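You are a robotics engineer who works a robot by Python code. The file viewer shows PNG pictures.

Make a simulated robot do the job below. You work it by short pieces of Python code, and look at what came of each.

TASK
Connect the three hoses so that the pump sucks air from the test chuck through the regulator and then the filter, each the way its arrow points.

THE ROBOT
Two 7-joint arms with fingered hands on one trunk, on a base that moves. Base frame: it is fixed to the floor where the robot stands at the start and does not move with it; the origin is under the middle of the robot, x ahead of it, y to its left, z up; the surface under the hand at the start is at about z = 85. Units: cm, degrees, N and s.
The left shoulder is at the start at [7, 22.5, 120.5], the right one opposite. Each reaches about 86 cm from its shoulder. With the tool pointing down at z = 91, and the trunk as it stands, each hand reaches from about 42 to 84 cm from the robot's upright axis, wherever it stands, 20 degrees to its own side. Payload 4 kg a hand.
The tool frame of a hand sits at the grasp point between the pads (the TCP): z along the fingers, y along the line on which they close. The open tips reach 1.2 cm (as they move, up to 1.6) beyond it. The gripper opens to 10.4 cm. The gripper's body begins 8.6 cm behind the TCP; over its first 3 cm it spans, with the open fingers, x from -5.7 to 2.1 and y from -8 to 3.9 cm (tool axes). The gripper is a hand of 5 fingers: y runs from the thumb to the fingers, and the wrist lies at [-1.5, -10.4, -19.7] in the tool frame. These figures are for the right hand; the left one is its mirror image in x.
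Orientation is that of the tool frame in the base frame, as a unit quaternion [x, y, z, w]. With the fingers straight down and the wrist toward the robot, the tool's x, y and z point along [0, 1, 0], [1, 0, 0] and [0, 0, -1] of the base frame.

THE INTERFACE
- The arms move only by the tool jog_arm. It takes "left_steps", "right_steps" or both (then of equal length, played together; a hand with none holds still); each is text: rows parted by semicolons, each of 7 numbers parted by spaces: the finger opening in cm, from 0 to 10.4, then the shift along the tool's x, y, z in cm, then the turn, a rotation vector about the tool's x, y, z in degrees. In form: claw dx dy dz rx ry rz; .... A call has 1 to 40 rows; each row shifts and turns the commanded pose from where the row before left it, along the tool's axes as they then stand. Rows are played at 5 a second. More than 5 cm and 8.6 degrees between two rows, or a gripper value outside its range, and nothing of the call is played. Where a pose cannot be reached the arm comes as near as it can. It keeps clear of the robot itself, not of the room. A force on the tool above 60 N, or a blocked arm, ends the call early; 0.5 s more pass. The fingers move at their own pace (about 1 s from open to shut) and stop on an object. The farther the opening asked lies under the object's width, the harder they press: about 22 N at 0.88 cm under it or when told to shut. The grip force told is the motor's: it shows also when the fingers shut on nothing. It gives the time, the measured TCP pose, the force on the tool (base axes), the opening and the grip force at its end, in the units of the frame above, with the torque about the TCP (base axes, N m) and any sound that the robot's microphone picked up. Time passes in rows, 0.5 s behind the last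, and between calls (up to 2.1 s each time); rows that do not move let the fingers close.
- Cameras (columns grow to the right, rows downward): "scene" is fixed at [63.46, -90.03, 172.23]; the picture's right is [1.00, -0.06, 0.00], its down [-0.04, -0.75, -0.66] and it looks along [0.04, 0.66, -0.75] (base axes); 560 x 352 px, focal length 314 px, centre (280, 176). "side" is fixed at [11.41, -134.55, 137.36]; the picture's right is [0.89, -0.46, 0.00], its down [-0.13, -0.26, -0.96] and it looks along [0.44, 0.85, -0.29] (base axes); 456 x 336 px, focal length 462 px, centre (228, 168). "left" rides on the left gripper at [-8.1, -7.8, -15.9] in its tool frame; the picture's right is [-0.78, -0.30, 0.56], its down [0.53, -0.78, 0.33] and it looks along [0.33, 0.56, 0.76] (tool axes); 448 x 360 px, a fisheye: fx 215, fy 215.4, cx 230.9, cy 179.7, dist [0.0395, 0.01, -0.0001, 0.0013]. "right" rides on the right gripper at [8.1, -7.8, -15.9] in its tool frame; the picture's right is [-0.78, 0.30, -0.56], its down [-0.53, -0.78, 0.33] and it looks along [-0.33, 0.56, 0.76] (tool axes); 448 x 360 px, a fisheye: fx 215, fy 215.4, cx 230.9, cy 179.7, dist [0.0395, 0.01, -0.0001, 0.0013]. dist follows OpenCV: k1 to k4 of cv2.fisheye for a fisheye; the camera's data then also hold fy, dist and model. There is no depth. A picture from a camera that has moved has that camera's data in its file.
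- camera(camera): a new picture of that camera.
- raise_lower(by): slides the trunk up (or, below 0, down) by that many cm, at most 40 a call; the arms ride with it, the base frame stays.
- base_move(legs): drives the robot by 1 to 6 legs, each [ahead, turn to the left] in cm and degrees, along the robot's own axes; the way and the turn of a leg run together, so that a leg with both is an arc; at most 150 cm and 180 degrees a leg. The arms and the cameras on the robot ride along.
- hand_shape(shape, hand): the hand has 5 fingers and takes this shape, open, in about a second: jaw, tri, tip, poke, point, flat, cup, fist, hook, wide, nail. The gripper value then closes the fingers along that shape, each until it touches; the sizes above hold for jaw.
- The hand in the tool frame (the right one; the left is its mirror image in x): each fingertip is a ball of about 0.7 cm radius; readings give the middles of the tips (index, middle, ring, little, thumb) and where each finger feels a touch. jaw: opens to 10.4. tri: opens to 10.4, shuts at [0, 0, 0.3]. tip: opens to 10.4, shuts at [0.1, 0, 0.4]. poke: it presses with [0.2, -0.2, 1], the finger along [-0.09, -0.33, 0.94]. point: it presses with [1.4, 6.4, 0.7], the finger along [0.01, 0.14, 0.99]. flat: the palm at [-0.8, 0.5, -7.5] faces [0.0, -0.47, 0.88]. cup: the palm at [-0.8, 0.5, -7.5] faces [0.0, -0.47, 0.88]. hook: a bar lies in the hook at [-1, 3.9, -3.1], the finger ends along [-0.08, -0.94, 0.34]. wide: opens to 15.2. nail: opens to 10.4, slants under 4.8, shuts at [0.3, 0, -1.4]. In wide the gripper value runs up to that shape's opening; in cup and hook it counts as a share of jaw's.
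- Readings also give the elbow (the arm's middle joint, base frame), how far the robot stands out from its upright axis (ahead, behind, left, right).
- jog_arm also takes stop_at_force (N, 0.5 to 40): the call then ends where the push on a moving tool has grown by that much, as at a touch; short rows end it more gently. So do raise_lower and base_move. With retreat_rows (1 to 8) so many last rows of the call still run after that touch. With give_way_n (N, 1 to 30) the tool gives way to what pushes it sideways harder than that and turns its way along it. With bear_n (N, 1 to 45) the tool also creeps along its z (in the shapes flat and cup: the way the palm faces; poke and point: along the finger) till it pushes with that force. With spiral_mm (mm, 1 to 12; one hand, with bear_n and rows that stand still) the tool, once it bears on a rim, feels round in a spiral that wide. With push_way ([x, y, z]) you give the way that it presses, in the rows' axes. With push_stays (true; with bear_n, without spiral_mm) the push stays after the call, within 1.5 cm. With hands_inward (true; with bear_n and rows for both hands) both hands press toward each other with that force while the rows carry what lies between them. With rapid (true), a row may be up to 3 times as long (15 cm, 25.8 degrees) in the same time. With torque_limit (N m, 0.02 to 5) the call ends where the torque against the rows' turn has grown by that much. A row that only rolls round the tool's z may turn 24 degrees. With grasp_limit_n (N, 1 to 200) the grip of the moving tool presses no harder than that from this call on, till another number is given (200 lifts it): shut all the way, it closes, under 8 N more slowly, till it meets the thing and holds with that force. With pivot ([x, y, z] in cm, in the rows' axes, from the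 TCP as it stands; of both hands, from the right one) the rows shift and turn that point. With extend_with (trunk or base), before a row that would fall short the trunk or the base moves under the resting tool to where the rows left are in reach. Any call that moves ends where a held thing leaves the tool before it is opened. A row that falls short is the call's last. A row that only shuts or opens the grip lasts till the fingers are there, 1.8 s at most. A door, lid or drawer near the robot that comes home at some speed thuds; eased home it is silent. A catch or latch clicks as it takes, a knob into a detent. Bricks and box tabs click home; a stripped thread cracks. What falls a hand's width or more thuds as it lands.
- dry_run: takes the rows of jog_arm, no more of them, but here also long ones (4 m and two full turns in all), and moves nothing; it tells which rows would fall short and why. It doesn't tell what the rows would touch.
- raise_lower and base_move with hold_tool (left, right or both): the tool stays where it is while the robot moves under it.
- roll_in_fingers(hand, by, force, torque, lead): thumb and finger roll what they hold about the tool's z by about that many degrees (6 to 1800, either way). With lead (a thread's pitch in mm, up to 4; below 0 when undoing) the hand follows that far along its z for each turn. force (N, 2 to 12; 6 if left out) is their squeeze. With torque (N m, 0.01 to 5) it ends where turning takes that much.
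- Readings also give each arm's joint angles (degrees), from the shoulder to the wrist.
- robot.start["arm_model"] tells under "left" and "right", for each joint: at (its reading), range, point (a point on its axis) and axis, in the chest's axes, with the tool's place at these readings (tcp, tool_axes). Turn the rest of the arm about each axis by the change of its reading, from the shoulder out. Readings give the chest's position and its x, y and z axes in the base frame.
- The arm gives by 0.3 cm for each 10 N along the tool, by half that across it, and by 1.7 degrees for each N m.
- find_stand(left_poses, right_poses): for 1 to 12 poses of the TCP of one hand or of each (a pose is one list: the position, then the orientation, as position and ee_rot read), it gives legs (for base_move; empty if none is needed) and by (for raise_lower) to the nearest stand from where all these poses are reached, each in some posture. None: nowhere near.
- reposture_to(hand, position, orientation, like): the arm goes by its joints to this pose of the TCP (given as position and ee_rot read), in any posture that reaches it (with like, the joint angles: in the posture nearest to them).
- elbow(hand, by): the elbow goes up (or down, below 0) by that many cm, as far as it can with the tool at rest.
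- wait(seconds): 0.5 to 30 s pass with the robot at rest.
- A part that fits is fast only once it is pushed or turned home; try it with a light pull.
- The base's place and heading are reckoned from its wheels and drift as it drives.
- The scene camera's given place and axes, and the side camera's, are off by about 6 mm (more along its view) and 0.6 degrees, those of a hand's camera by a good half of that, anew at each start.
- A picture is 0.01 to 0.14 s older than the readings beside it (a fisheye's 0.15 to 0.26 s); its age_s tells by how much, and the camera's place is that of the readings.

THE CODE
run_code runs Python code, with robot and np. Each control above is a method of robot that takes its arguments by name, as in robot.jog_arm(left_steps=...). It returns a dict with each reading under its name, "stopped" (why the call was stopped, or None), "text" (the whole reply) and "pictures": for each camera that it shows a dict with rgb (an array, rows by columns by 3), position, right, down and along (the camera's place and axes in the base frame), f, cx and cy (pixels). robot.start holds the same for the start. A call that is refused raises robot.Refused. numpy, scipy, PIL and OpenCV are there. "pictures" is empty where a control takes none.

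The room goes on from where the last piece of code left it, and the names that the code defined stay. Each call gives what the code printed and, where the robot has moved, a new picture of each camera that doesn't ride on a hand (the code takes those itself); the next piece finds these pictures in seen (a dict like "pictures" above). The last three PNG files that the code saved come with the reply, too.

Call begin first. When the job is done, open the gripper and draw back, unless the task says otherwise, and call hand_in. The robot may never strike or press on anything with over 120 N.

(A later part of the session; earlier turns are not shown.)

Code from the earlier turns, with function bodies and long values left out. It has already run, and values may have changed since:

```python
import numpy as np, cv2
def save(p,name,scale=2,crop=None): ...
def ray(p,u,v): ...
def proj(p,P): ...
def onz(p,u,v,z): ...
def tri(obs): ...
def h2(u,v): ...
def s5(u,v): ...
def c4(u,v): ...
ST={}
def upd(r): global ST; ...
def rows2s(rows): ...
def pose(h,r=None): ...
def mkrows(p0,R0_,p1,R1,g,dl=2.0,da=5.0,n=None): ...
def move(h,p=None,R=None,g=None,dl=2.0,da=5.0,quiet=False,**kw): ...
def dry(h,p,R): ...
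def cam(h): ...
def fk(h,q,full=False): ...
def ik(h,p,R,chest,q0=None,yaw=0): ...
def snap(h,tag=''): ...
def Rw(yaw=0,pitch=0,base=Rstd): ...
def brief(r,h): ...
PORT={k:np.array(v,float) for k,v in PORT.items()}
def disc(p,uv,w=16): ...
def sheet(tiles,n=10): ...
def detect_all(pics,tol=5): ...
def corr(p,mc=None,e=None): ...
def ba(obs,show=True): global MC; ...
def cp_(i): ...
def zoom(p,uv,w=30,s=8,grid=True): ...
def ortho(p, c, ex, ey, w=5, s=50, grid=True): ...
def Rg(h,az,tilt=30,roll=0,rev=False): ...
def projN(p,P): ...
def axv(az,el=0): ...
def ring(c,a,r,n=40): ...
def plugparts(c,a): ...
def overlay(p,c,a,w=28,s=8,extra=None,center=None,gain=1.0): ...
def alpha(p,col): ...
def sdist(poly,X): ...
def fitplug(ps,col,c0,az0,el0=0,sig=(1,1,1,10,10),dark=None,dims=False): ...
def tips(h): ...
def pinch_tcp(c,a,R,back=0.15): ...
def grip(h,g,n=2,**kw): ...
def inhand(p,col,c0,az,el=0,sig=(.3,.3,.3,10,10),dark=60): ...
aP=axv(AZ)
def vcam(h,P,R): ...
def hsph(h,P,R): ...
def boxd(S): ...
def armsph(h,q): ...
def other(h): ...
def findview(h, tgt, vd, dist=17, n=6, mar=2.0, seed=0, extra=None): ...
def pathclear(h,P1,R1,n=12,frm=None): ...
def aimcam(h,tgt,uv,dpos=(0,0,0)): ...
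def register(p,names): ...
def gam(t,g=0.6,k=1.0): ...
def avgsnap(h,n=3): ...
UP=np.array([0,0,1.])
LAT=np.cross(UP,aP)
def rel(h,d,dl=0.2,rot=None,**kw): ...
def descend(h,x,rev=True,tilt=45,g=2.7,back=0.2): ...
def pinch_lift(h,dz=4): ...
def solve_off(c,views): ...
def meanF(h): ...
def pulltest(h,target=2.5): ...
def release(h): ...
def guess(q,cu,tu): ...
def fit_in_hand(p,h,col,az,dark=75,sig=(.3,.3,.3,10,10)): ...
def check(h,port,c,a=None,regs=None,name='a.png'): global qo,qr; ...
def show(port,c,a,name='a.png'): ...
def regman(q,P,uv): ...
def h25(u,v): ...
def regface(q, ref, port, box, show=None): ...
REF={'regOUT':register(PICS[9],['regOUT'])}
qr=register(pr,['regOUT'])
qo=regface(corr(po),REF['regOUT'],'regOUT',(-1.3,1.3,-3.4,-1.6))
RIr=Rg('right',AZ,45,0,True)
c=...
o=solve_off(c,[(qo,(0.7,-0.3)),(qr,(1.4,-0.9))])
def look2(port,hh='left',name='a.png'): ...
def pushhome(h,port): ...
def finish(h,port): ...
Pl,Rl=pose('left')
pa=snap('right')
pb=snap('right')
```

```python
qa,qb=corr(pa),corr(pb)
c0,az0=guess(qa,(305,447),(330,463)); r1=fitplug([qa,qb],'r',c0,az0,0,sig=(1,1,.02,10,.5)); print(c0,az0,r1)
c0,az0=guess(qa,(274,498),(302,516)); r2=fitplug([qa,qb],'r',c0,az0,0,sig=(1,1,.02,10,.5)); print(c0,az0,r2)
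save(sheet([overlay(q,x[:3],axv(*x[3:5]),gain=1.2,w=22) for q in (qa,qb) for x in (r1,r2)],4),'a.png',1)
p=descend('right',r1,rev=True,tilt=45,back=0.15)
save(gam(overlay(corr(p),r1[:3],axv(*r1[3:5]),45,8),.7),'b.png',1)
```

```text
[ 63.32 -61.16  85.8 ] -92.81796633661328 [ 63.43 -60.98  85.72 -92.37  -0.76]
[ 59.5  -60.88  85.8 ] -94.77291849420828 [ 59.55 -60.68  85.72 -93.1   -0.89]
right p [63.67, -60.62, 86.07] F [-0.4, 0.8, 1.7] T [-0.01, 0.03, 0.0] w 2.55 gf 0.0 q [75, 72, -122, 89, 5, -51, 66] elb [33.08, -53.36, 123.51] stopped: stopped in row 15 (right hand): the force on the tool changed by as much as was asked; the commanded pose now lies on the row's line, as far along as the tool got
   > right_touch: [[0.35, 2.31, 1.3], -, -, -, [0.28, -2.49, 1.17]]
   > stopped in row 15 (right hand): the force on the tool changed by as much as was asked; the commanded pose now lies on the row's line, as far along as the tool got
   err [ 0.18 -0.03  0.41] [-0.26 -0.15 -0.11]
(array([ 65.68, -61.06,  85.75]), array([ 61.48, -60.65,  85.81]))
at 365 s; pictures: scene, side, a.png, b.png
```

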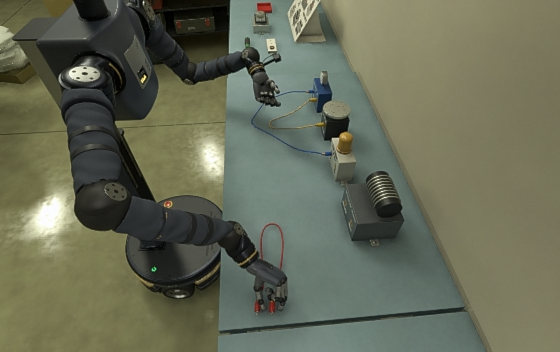

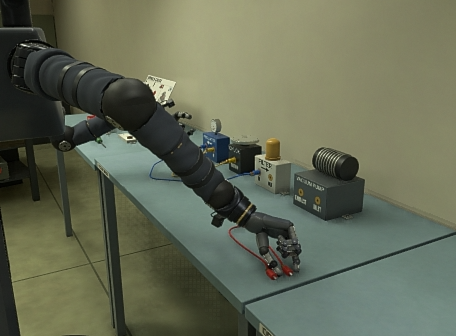

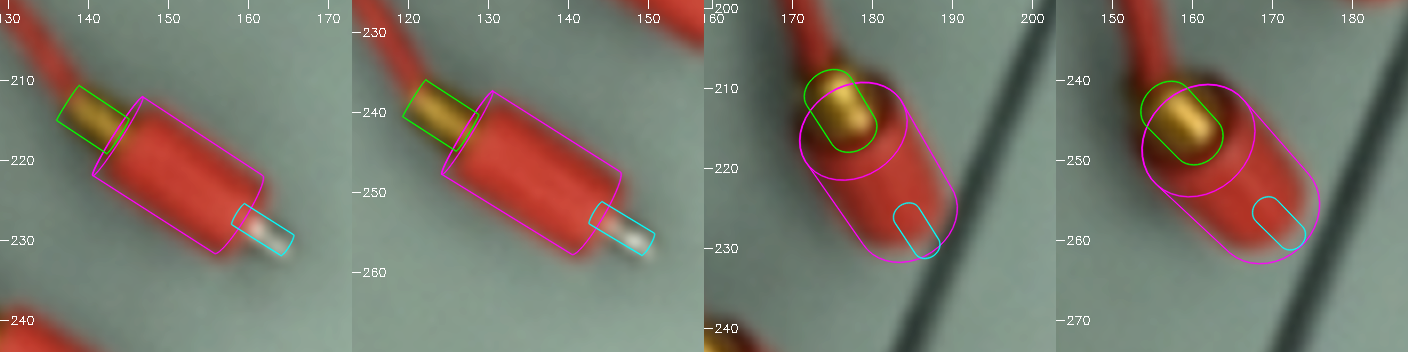

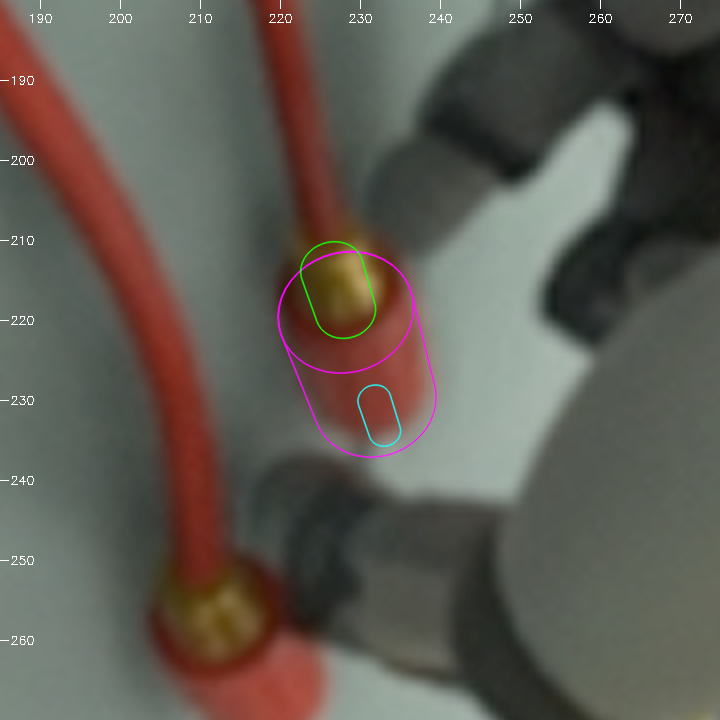

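```python
PT=PORT['filOUT']
grip('right',1.9); r=grip('right',0.3,3); print(r['right_fingertips'])
rel('right',[0,0,4],dl=0.7)
move('right',[75,-46,91.5],Rg('right',-55,45,0,True),dl=1.2,da=4)
move('right',[79,-28,91],Rg('right',-15,45,0,True),dl=1.2,da=4)
r=move('right',PT-aP*6+[0,.0,.42],RIr,dl=1,da=4); print(r['right_fingertips'])
YH=np.array([[x,y,z,2] for x,y,z in [(84,8,90),(79,8,88),(74,9,86.5),(70,10,86),(84,25,90),(78,21,88),(84,31,90),(78,33,89),(84,-8.5,90),(78,-7,88.5),(73,-4,87),(68,0,86)]],float)
ex=np.r_[YH,hsph('right',PT-aP*1.2+[0,0,.4],RIr)]
V=findview('left',PT-aP*1.5,[-.55,1,.4],mar=3,extra=ex,n=10); pc=pathclear('left',*V[:2]); t=dry('left',*V[:2]); print(pc,t[:300])
```

```text
right p [63.69, -60.61, 86.07] F [-0.01, -0.05, 1.78] T [-0.03, 0.02, 0.03] w 1.84 gf 2.2 q [75, 72, -122, 89, 5, -51, 66] elb [33.08, -53.36, 123.51] stopped: None
   > right_touch: [[0.29, 0.95, 0.81], -, -, -, [0.16, -1.52, 0.91]]
right p [63.69, -60.64, 86.05] F [-0.04, 0.28, 1.49] T [0.02, 0.03, 0.02] w 1.64 gf 9.4 q [75, 72, -122, 89, 5, -51, 66] elb [33.08, -53.36, 123.51] stopped: None
   > right_touch: [[0.05, 0.73, 0.36], -, -, -, [0.1, -0.86, 0.27]]
[[0.13, 1.12, 0.3], [-0.79, -0.19, -5.89], [-2.49, -0.44, -6.46], [-3.72, -0.56, -6.99], [0.02, -1.44, 0.17]]
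right p [63.58, -60.66, 89.91] F [0.2, 0.0, 0.0] T [0.0, 0.0, 0.01] w 1.47 gf 10.1 q [80, 76, -120, 95, 9, -53, 58] elb [30.9, -54.23, 125.15] stopped: None
   > right_touch: [[0.09, 0.52, 0.29], -, -, -, [0.16, -0.79, 0.29]]
right p [75.01, -46.07, 91.7] F [0.6, -1.1, -0.1] T [0.0, -0.03, 0.02] w 1.47 gf 9.8 q [84, 67, -121, 94, 3, -31, 45] elb [36.37, -52.24, 125.02] stopped: None
   > right_touch: [[0.05, 0.56, 0.31], -, -, -, [0.14, -0.88, 0.34]]
   err [ 0.01 -0.07  0.2 ] [-0.05  0.17 -0.14]
right p [78.98, -27.97, 90.96] F [0.2, 0.5, -0.1] T [-0.02, 0.03, -0.03] w 1.48 gf 9.4 q [81, 54, -117, 88, -8, -4, 37] elb [42.17, -47.83, 123.46] stopped: None
   > right_touch: [[0.05, 0.56, 0.32], -, -, -, [0.06, -0.91, 0.31]]
   err [-0.02  0.03 -0.04] [ 0.17 -0.08  0.15]
right p [81.96, -15.17, 90.38] F [0.6, 0.0, -0.6] T [0.0, 0.02, 0.0] w 1.48 gf 9.5 q [81, 38, -118, 77, -8, 7, 35] elb [48.69, -41.68, 122.86] stopped: None
   > right_touch: [[0.01, 0.64, 0.29], -, -, -, [0.1, -0.88, 0.31]]
   err [-0.03  0.16 -0.05] [-0.13  0.18 -0.14]
[[0.13, 1.12, 0.3], [-0.77, -0.26, -5.83], [-2.49, -0.44, -6.46], [-3.72, -0.56, -6.99], [0.02, -1.44, 0.17]]
cost [np.float64(2.1), np.float64(2.1), np.float64(2.1), np.float64(2.2), np.float64(2.3), np.float64(3.1), np.float64(3.7), np.float64(5.5), np.float64(8.1), np.float64(8.7)] q [ 24.   2. -27.  77.  81. -66. 112.] P [ 67.53 -12.97  97.68] cam [75.02  5.06 98.65] dist 24.8 uv [367.82  62.29] clear 5.1 z [ 0.09 -0.93  0.36] x [-0.99 -0.06  0.1 ]
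(array([13.9, 13.1, 12.3, 11.5, 10.7,  9.9,  9.1,  8.3,  7.5,  6.7,  5.9,
        5.1]), np.float64(4.0)) every row is in reach
left fingertips at the last pose, as now bent (base frame): [[67.4, -14.2, 95.7], [66.2, -8.5, 96.4], [64.6, -7.8, 96.6], [63.5, -7.1, 96.5], [67.7, -12.4, 99.9]]
at 382 s; pictures: scene, side
```

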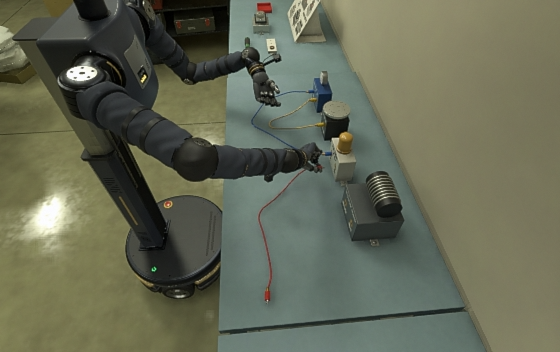

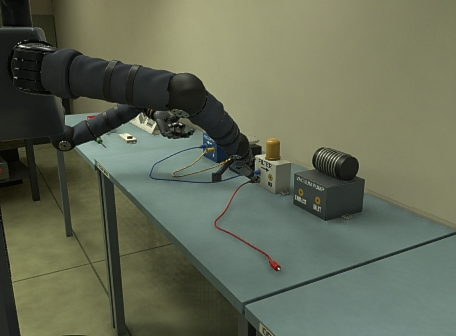

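```python
move('left',V[0]+[0,3,1.5],V[1],dl=1.5)
move('left',V[0],V[1],dl=0.7,stop_at_force=5)
move('right',PT-aP*3.3+[0,-.08,.42],RIr,dl=0.5,stop_at_force=3)
c=PT-aP*2.85
pr=avgsnap('left',2); qr=register(pr,['filOUT']); po=avgsnap('right',2); qo=regface(corr(po),REF['filOUT'],'filOUT',(-1.3,1.3,-3.4,-1.6)); show('filOUT',c,aP); save(pr,'b.png',2)
```

```text
left p [67.55, -10.18, 99.19] F [-0.4, -0.5, 0.5] T [-0.04, -0.01, 0.0] w 2.9 gf 0.1 q [28, 12, -36, 81, 91, -60, 115] elb [38.5, 27.93, 99.6] stopped: None
   > right_touch: [[0.19, 0.49, 0.28], -, -, -, [0.25, -1.02, 0.25]]
   err [ 0.02 -0.21  0.01] [ 0.06  0.12 -0.07]
left p [67.49, -12.7, 97.62] F [0.1, 0.0, 0.3] T [0.0, 0.01, 0.01] w 2.9 gf 0.1 q [28, 8, -37, 77, 90, -58, 113] elb [38.6, 25.56, 99.47] stopped: None
   > right_touch: [[0.2, 0.68, 0.32], -, -, -, [0.2, -0.96, 0.31]]
   err [-0.04  0.27 -0.06] [ 0.05  0.09 -0.22]
right p [84.79, -15.39, 90.34] F [-0.9, -0.7, -1.2] T [0.03, -0.01, 0.02] w 1.44 gf 9.2 q [80, 34, -116, 69, -8, 11, 35] elb [49.62, -39.47, 121.96] stopped: None
   > right_touch: [[0.15, 0.66, 0.3], -, -, -, [0.16, -0.83, 0.24]]
   err [ 0.1  -0.07 -0.09] [ 0.19 -0.17 -0.01]
face shift right,up -0.2 -0.225 corr 0.76
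at 388 s; pictures: scene, side, a.png, b.png
```

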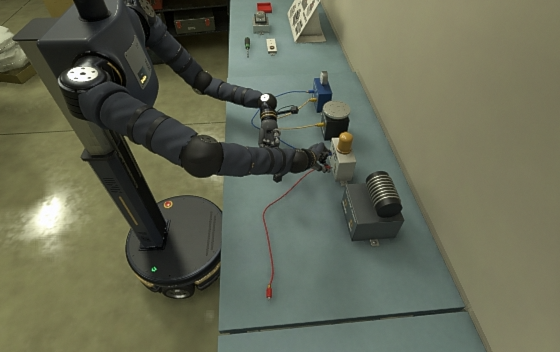

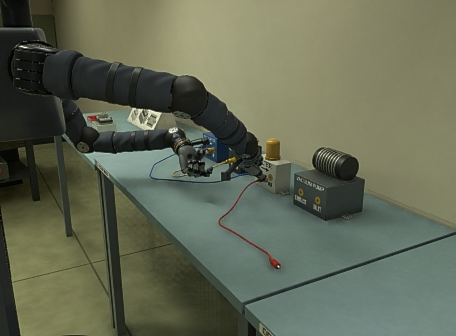

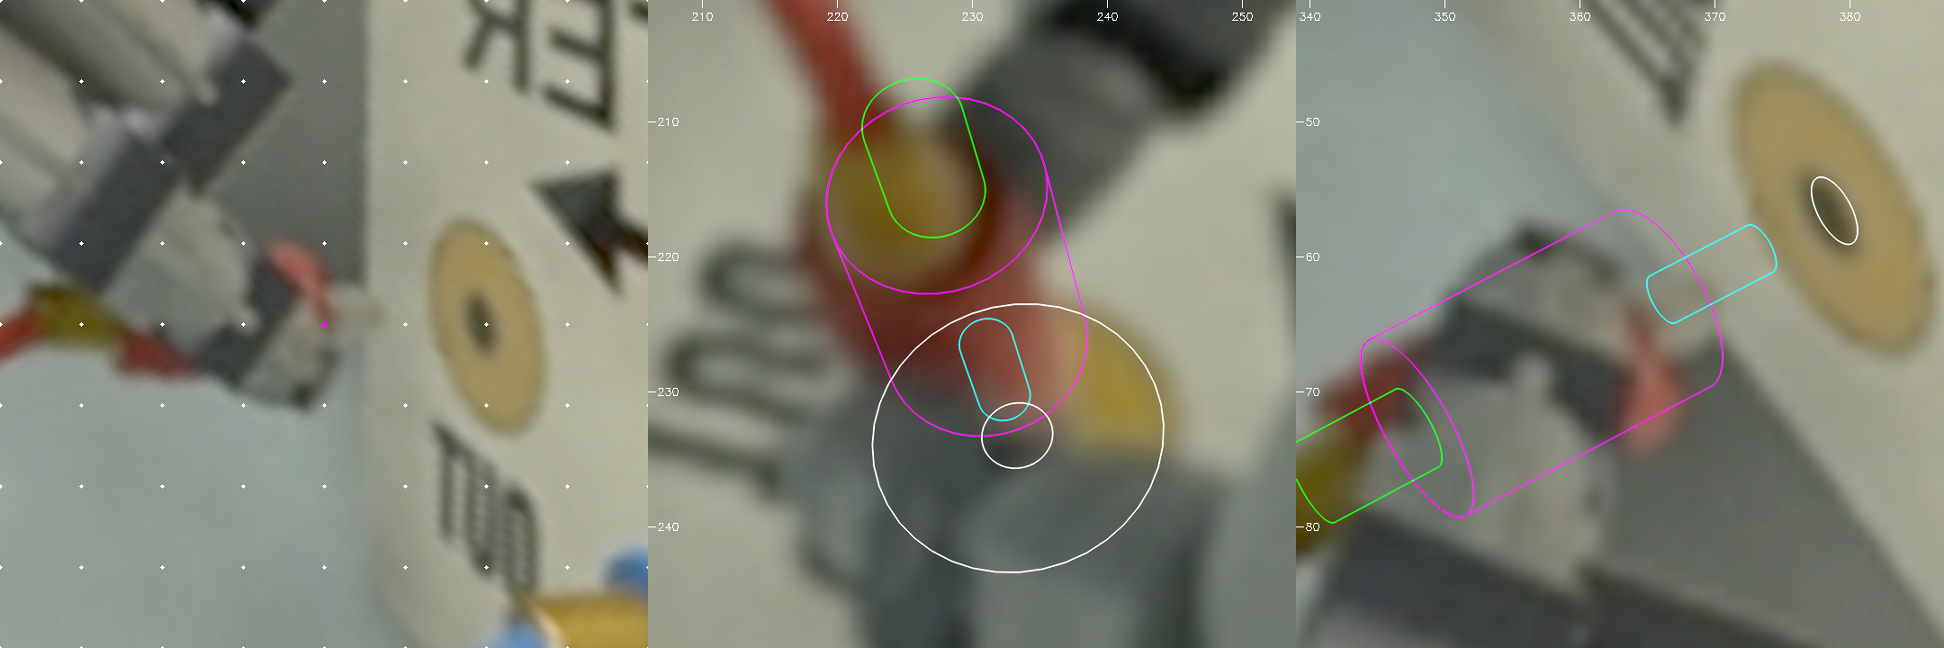

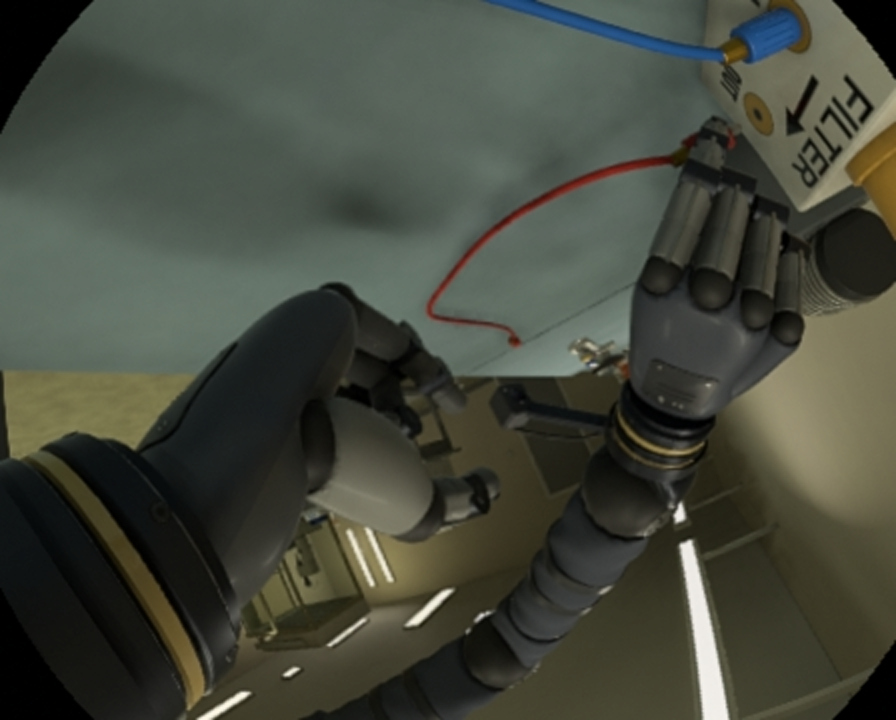

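```python
o=solve_off(c,[(qo,(-3.3,2.5)),(qr,(-4.2,5.0))])
rel('right',-o[1]*LAT-o[2]*UP-o[0]*aP)
pr=avgsnap('left',2); qr=register(pr,['filOUT']); po=avgsnap('right',2); qo=regface(corr(po),REF['filOUT'],'filOUT',(-1.3,1.3,-3.4,-2.0),'b.png'); show('filOUT',c,aP)
```

```text
axial,lat,up [-0.49 -0.57 -0.03] res [ 0.44  0.29 -0.45 -0.34]
right p [85.14, -14.67, 90.6] F [-0.3, 0.0, -0.5] T [0.01, 0.0, 0.02] w 1.44 gf 9.7 q [80, 33, -117, 68, -8, 11, 36] elb [49.84, -38.99, 122.26] stopped: None
   > right_touch: [[0.19, 0.59, 0.31], -, -, -, [0.21, -0.92, 0.33]]
face shift right,up -0.175 -0.3 corr 0.93
at 389 s; pictures: scene, side, b.png, a.png
```

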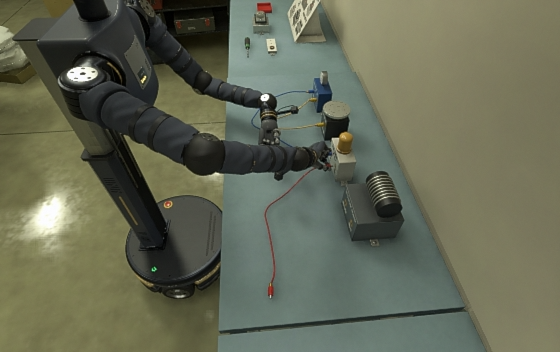

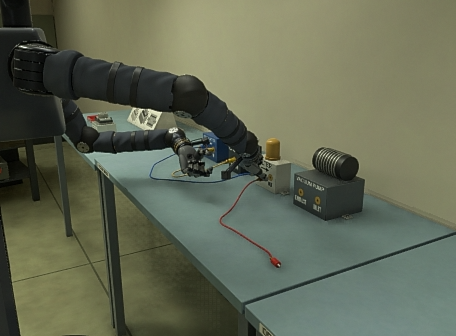

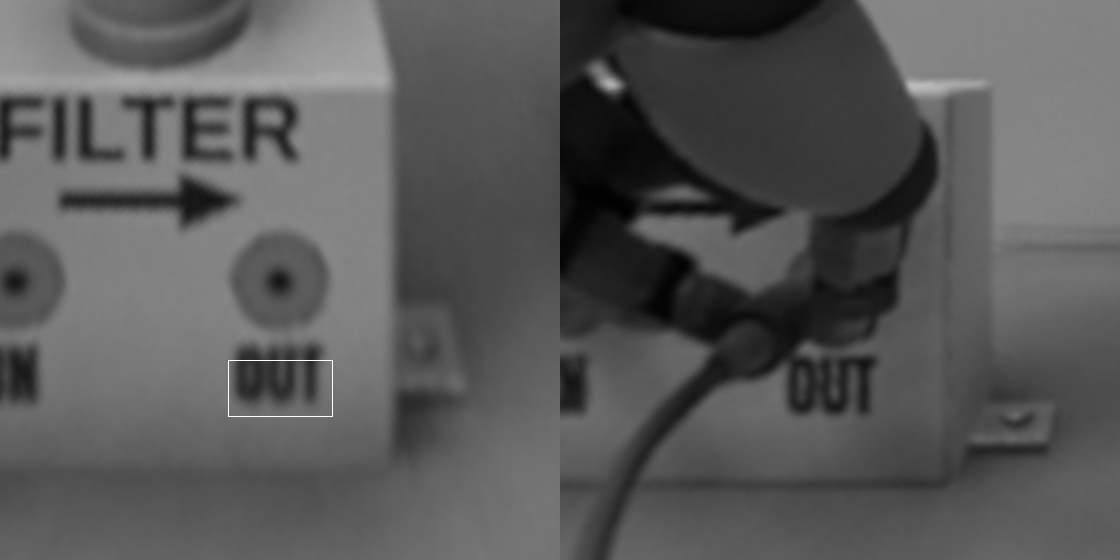

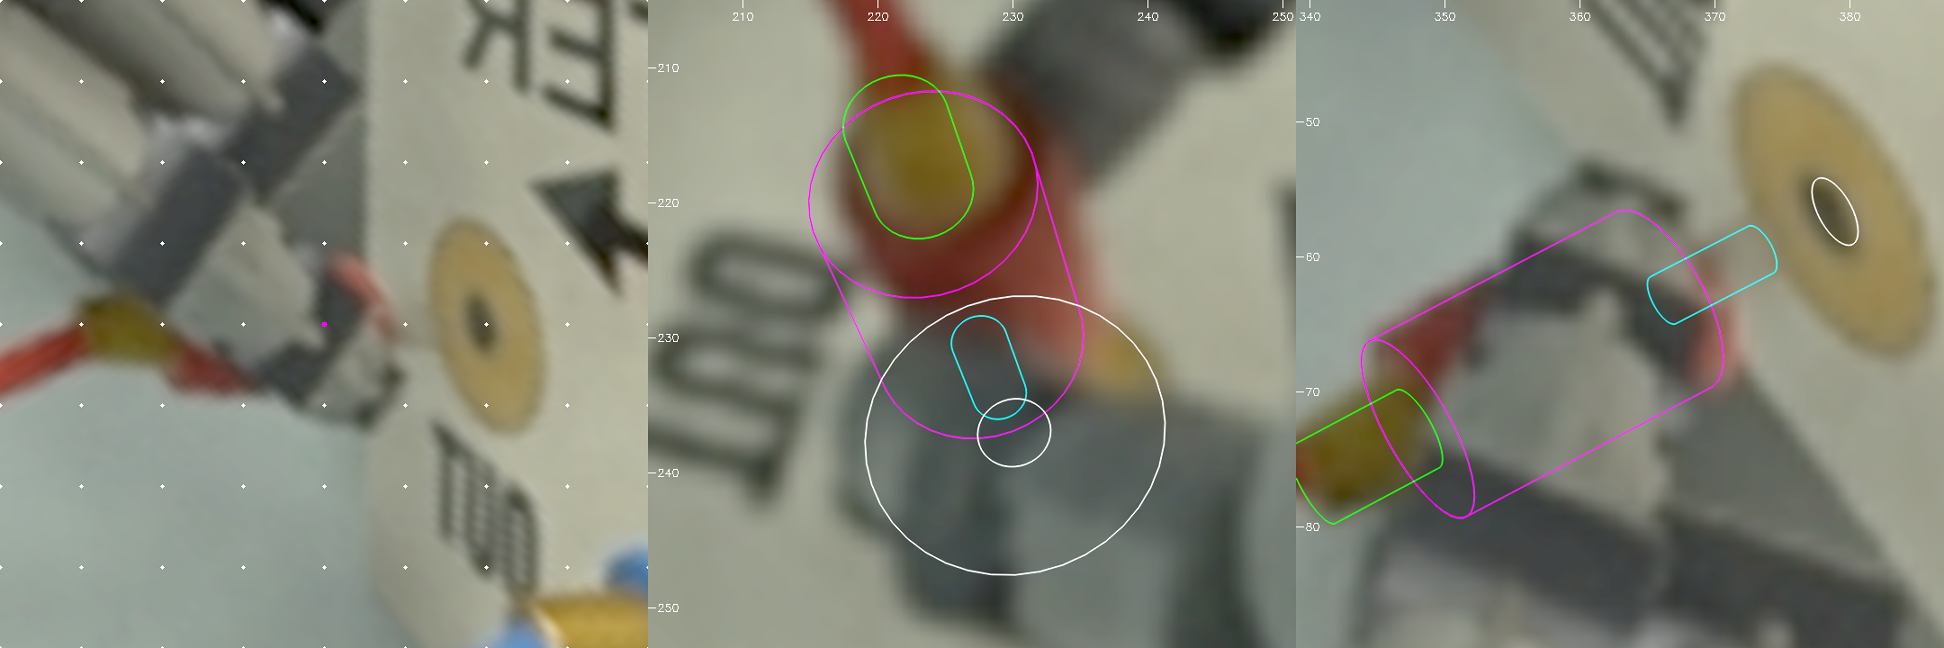

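```python
o=solve_off(c,[(qo,(1.2,-1.2)),(qr,(1.3,-0.2))])
rel('right',-o[1]*LAT-o[2]*UP)
r=rel('right',aP*1.3,dl=0.1,stop_at_force=4)
look2('filOUT','right')
```

```text
axial,lat,up [0.05 0.15 0.08] res [ 0.25  0.16 -0.26 -0.2 ]
right p [85.23, -14.89, 90.37] F [0.9, 0.3, -1.0] T [0.01, 0.01, 0.01] w 1.44 gf 9.8 q [80, 33, -116, 68, -8, 12, 36] elb [49.84, -39.21, 121.81] stopped: None
   > right_touch: [[0.18, 0.63, 0.3], -, -, -, [0.21, -0.93, 0.32]]
right p [86.13, -14.9, 90.3] F [-2.3, -0.4, -0.5] T [-0.02, 0.0, 0.0] w 1.34 gf 22.3 q [80, 32, -116, 64, -8, 13, 36] elb [50.22, -38.28, 121.34] stopped: stopped in row 13 (right hand): the force on the tool changed by as much as was asked; the commanded pose now lies on the row's line, as far along as the tool got
   > right_touch: [[0.2, 0.62, 0.33], -, -, -, [0.19, -0.79, 0.31]]
   > stopped in row 13 (right hand): the force on the tool changed by as much as was asked; the commanded pose now lies on the row's line, as far along as the tool got
at 393 s; pictures: scene, side, a.png
```

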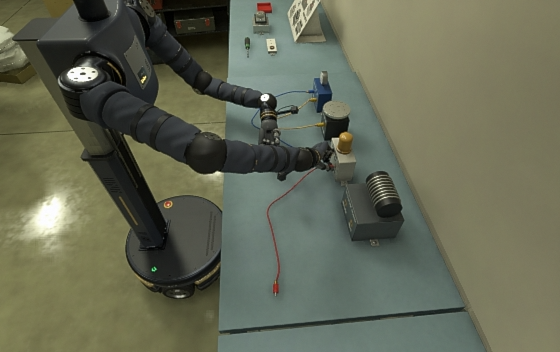

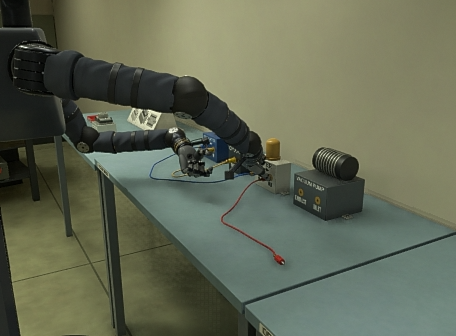

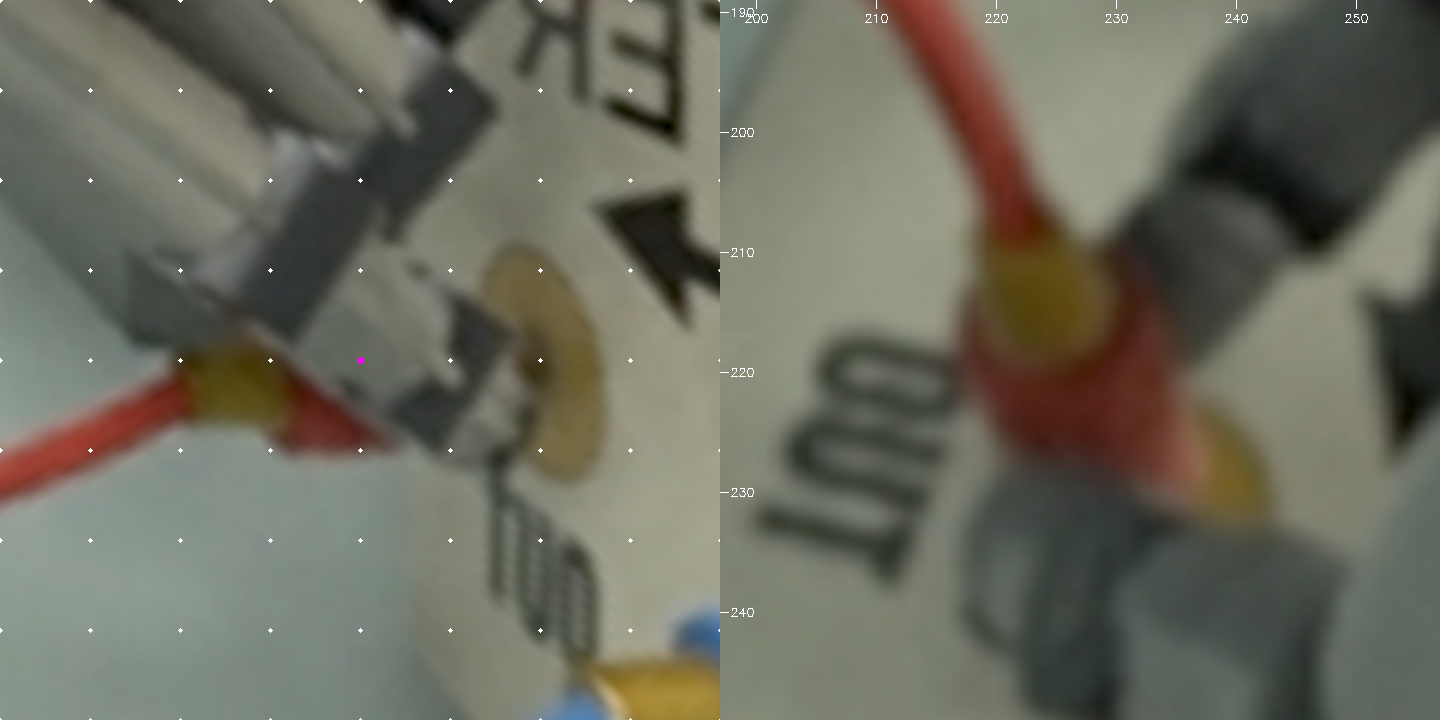

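```python
r=upd(robot.wait(seconds=0.6)); brief(r,'right')
if r['right_gripper_width']>1.0:
    rel('right',[0,0,.14])
    ok=pushhome('right','filOUT'); print('snap',ok)
```

```text
right p [86.1, -15.1, 90.3] F [-1.9, -1.88, 0.29] T [-0.04, -0.01, -0.01] w 1.28 gf 22.2 q [80, 32, -116, 64, -8, 13, 36] elb [50.23, -38.12, 121.66] stopped: None
   > right_touch: [[0.17, 0.63, 0.32], -, -, -, [0.03, -0.78, 0.25]]
right p [86.12, -14.97, 90.35] F [-0.6, -1.6, -1.4] T [-0.01, 0.06, -0.03] w 1.28 gf 22.3 q [80, 32, -116, 64, -8, 13, 36] elb [50.07, -38.41, 121.7] stopped: None
   > right_touch: [[0.3, 0.55, 0.35], -, -, -, [0.13, -0.78, 0.3]]
right p [86.19, -14.9, 90.47] F [-1.2, -1.9, -0.8] T [-0.01, -0.01, -0.04] w 1.28 gf 21.8 q [80, 32, -116, 64, -8, 13, 36] elb [50.44, -38.62, 121.91] stopped: None
   > right_touch: [[0.35, 0.62, 0.25], -, -, -, [0.16, -0.81, 0.3]]
right p [86.6, -14.89, 90.64] F [-5.9, -2.2, 1.4] T [0.03, 0.05, -0.03] w 1.28 gf 21.6 q [80, 31, -116, 62, -8, 15, 36] elb [50.62, -37.89, 121.76] stopped: stopped in row 12 (right hand): the force on the tool changed by as much as was asked; the commanded pose now lies on the row's line, as far along as the tool got
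   > right_touch: [[0.3, 0.6, 0.26], -, -, -, [0.35, -0.74, 0.3]]
   > stopped in row 12 (right hand): the force on the tool changed by as much as was asked; the commanded pose now lies on the row's line, as far along as the tool got
snap False
at 398 s; pictures: scene, side, a0.png
```

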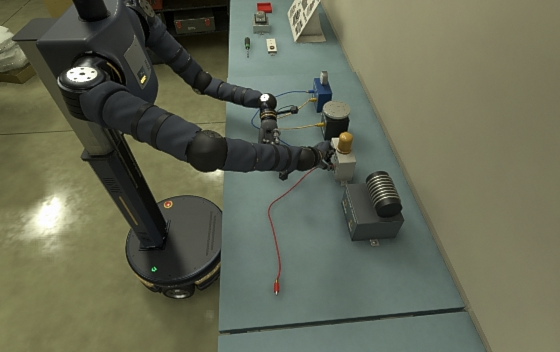

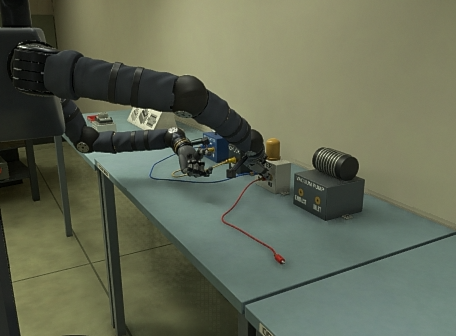

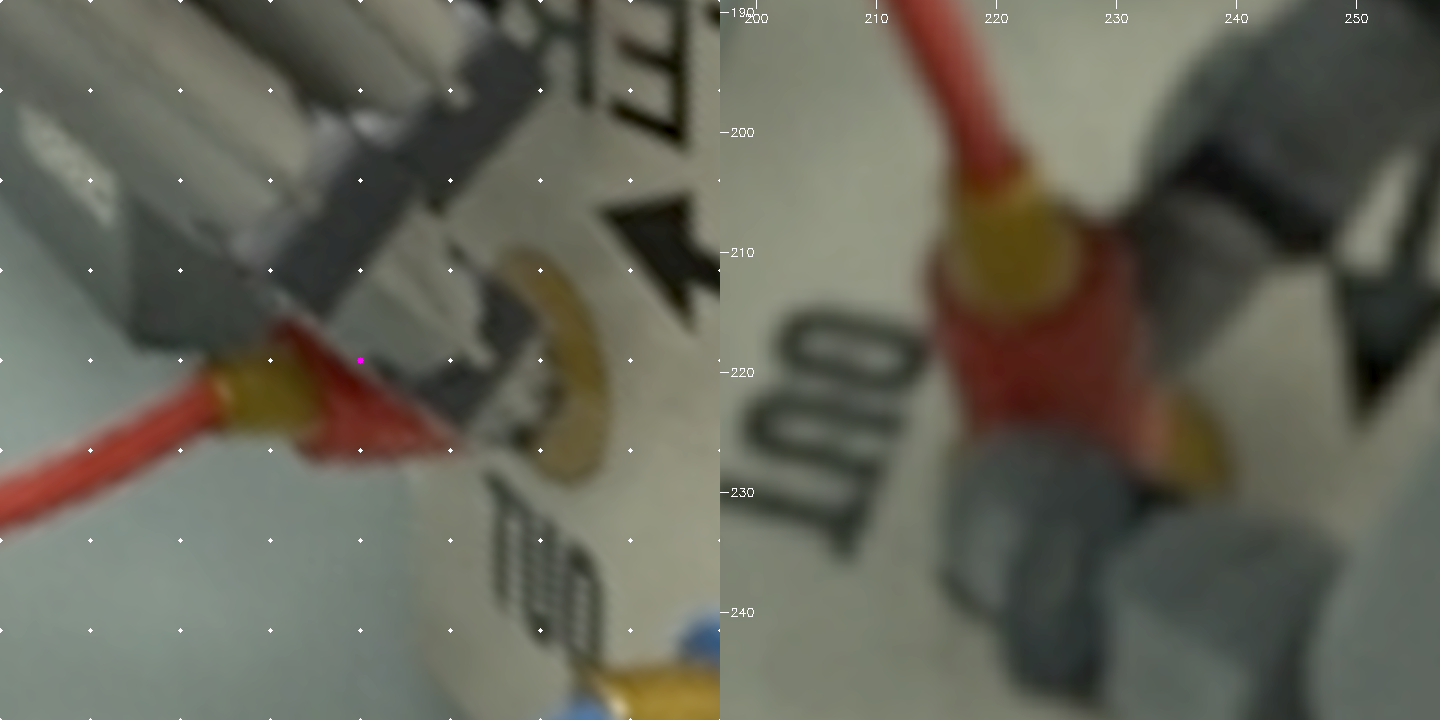

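```python
rel('right',[0,-.17,.08],dl=0.1)
r=rel('right',aP*0.8,dl=0.1,stop_at_force=13)
look2('filOUT','right','a0.png')
```

```text
right p [86.6, -14.91, 90.66] F [-7.3, -1.5, 0.5] T [0.01, 0.0, -0.04] w 1.28 gf 21.4 q [80, 31, -116, 62, -8, 15, 37] elb [50.32, -38.14, 121.8] stopped: None
   > right_touch: [[0.28, 0.59, 0.32], -, -, -, [0.33, -0.7, 0.21]]
right p [86.93, -14.99, 90.67] F [-11.9, -3.2, 0.0] T [-0.03, 0.09, -0.07] w 1.27 gf 21.9 q [80, 30, -117, 60, -8, 16, 37] elb [50.97, -37.73, 121.86] stopped: None
   > right_touch: [[0.31, 0.6, 0.32], -, -, -, [0.18, -0.74, 0.39]]
   > heard: snap
at 401 s; pictures: scene, side, a0.png
```

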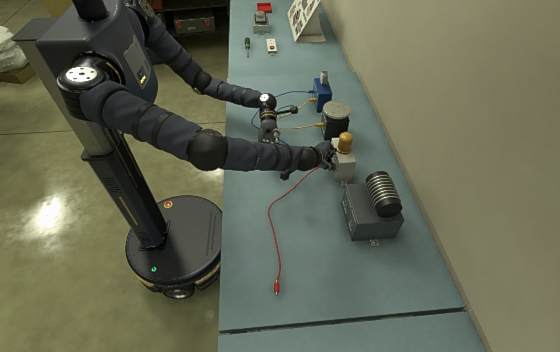

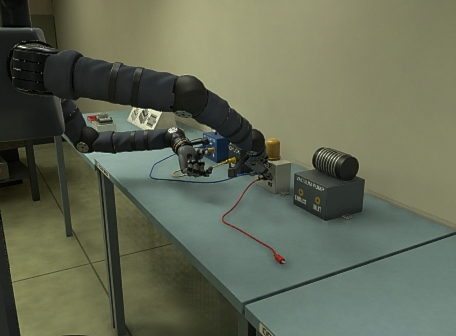

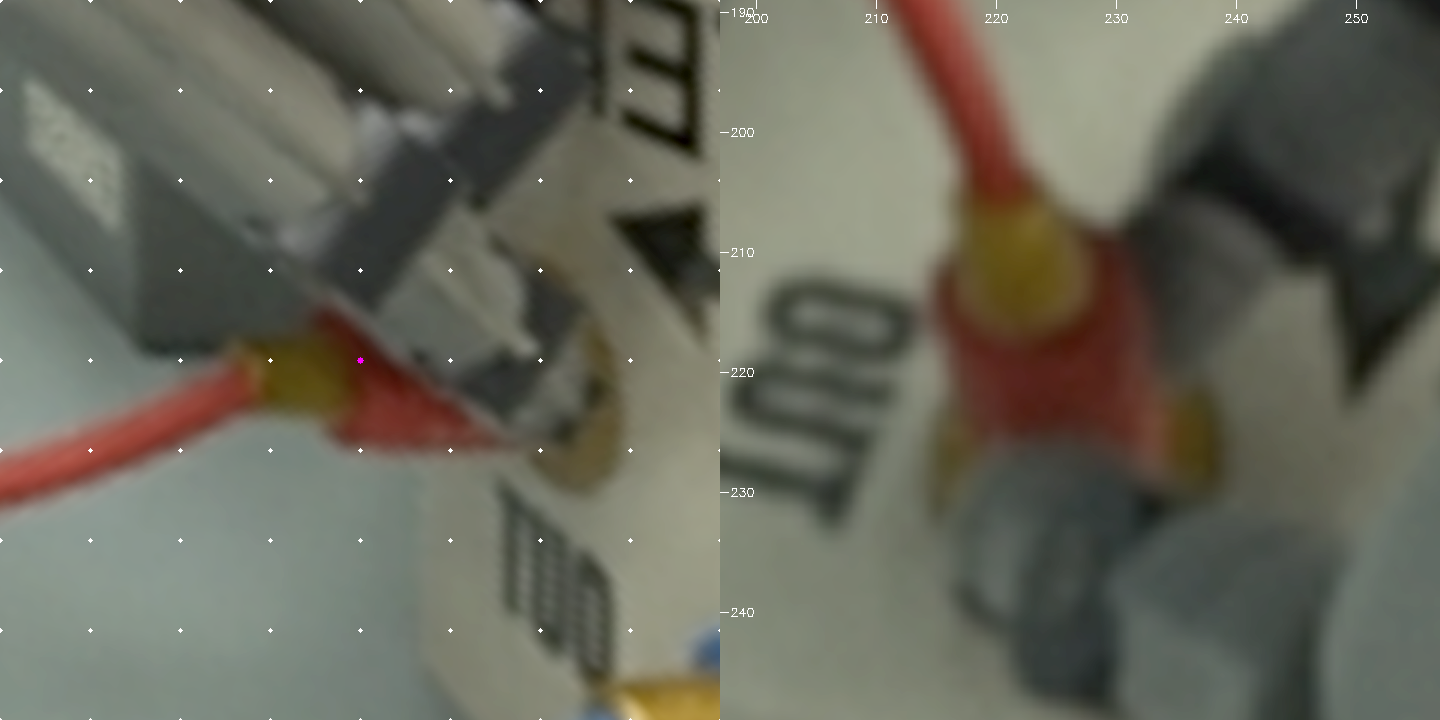

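```python
rel('right',[0,-.12,0],dl=0.1)
finish('right','filOUT')
```

```text
right p [86.93, -15.0, 90.67] F [-13.6, -2.1, 0.3] T [0.0, 0.08, -0.09] w 1.27 gf 22.1 q [80, 30, -116, 60, -8, 17, 37] elb [50.97, -37.73, 121.86] stopped: None
   > right_touch: [[0.15, 0.64, 0.38], -, -, -, [0.15, -0.98, 0.47]]
pull log [np.float64(-13.0), (0.5, np.float64(-6.9)), (0.5, np.float64(-0.4)), (0.19, np.float64(0.5)), (0.13, np.float64(0.2)), (0.15, np.float64(0.8)), (0.12, np.float64(1.6))]
at 412 s; pictures: scene, side, a1.png
```

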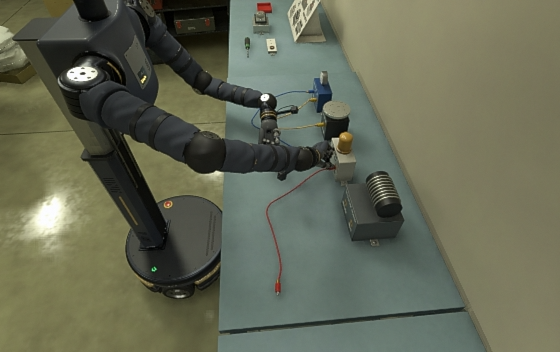

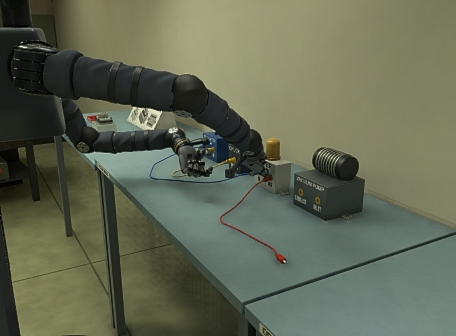

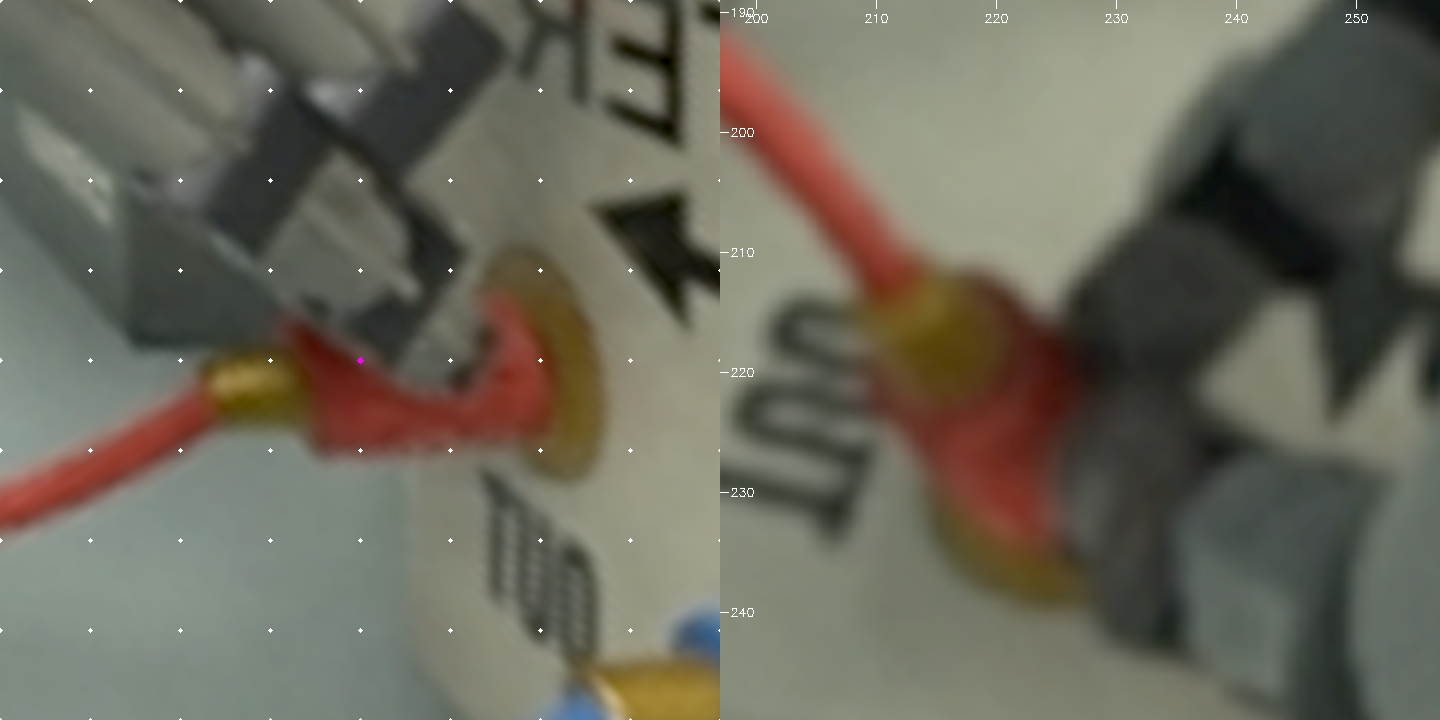

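```python
brief(ST,'right')
rel('right',[0,0,0.4],dl=0.1)
grip('right',3.2,3)
rel('right',-aP*2+UP*3,dl=0.5)
pr=avgsnap('left',3); q=dict(qr); q['rgb']=pr['rgb']
q=regface(q,REF['filOUT'],'filOUT',(-1.3,1.3,-3.4,-1.6)); qr=q
po=avgsnap('right',3); qo=regface(corr(po),REF['filOUT'],'filOUT',(-1.3,1.3,-3.4,-1.8))
PT=PORT['filOUT']
show('filOUT',PT-aP*1.16,aP)
save(gam(overlay(qr,PORT['filIN']-aP*1.16,aP,30,12),.7),'b.png',1)
```

```text
right p [86.09, -15.12, 90.97] F [1.52, 1.45, 3.43] T [0.03, -0.02, -0.02] w 0.65 gf 4.6 q [81, 32, -116, 65, -8, 14, 36] elb [50.27, -38.79, 122.11] stopped: None
   > right_touch: [[0.14, 0.27, 0.41], -, -, -, [-0.02, -0.21, 0.57]]
right p [86.27, -15.2, 91.21] F [-0.1, 0.2, 0.8] T [-0.03, 0.02, 0.0] w 0.68 gf 5.6 q [81, 32, -117, 65, -8, 14, 37] elb [49.92, -38.52, 121.99] stopped: None
right p [86.06, -15.23, 91.2] F [0.23, -0.1, 0.1] T [0.0, 0.01, -0.01] w 3.43 gf 0.1 q [81, 32, -117, 65, -8, 14, 37] elb [50.22, -38.71, 122.24] stopped: None
right p [84.04, -15.19, 94.09] F [0.0, 0.1, -0.3] T [0.03, 0.02, -0.01] w 3.43 gf 0.1 q [88, 36, -122, 75, -8, 10, 40] elb [49.42, -40.47, 125.39] stopped: None
face shift right,up 0.075 -0.025 corr 0.87
face shift right,up -0.3 -0.125 corr 0.9
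at 416 s; pictures: scene, side, a.png, b.png
```

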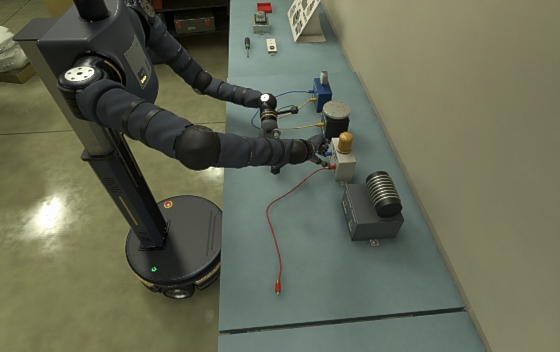

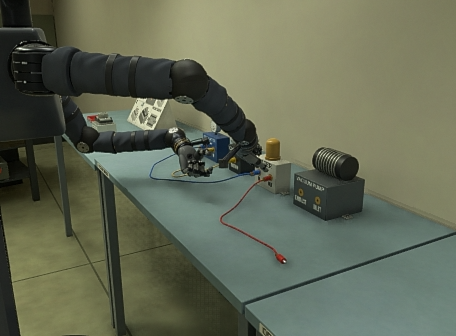

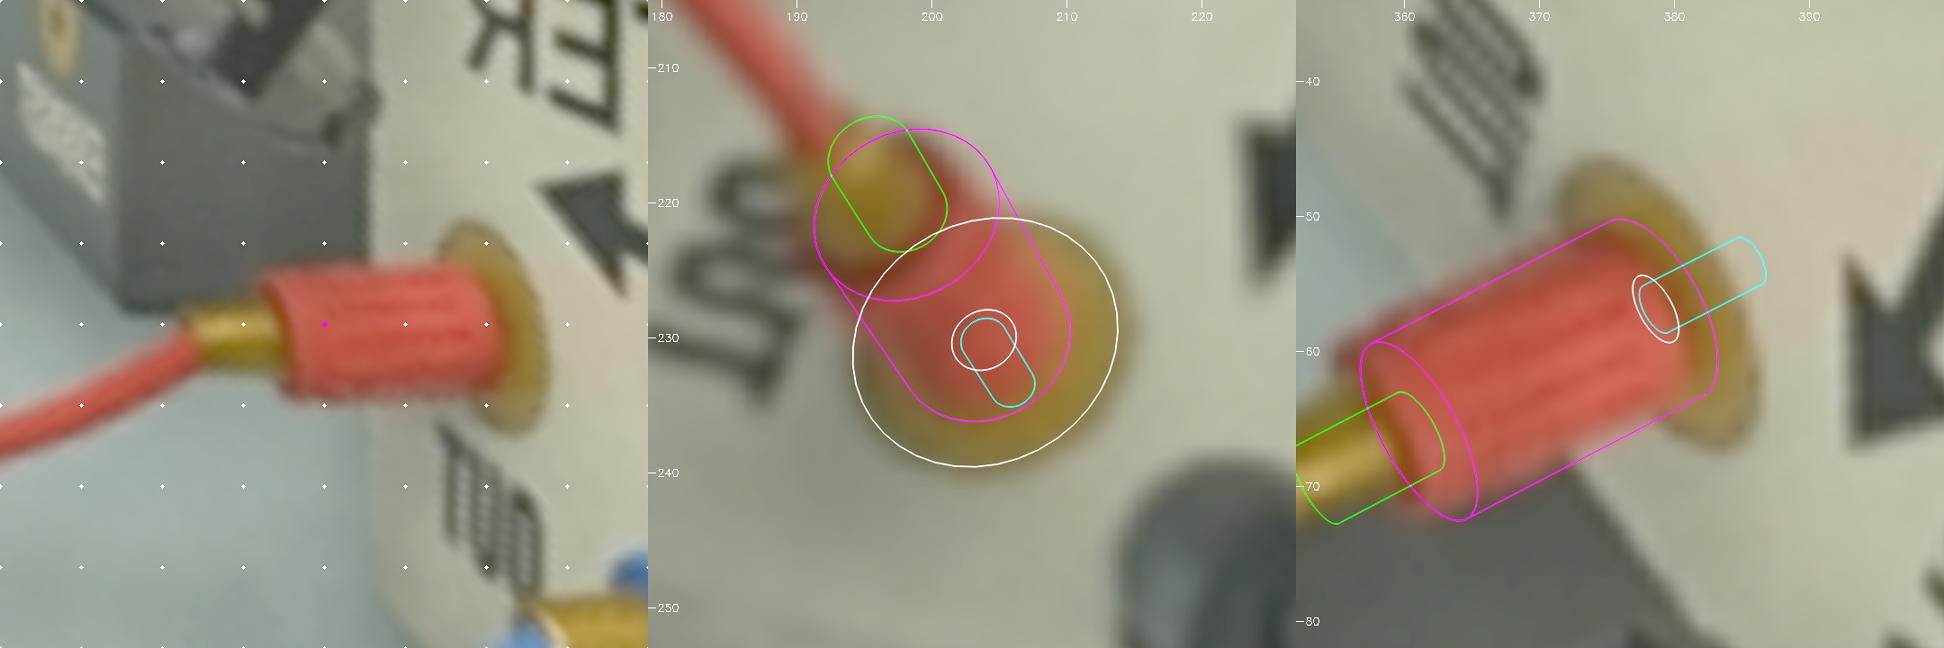

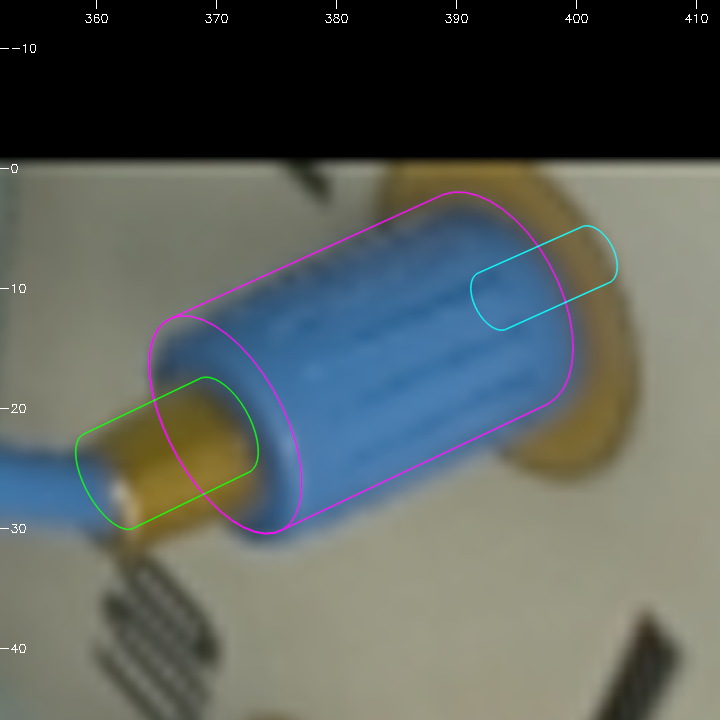

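```python
c=PT-aP*1.43+[0,0.05,-0.05]
T=pinch_tcp(c,aP,RIr,0.3)+[0,0,-0.03]
move('right',T+[-0.5,0,2],RIr,g=3.0,dl=0.5,stop_at_force=3)
move('right',T,RIr,dl=0.3,stop_at_force=3)
print(tips('right'))
look2('filOUT','right','a0.png')
```

```text
right p [85.57, -15.12, 92.21] F [0.4, -0.6, 0.1] T [0.02, 0.0, -0.02] w 2.86 gf 0.0 q [83, 34, -118, 69, -8, 12, 38] elb [49.99, -39.31, 123.44] stopped: None
   err [ 0.05 -0.03  0.04] [-0.02 -0.28 -0.1 ]
right p [86.09, -15.0, 90.26] F [-0.3, 0.0, 0.6] T [0.0, -0.02, -0.01] w 2.86 gf 0.0 q [80, 32, -116, 64, -8, 13, 36] elb [50.32, -38.27, 121.43] stopped: None
   err [0.07 0.09 0.09] [-0.28 -0.18 -0.08]
(array([ 86.21, -12.86,  89.89]), array([ 86.34, -17.37,  90.07]))
at 420 s; pictures: scene, side, a0.png
```

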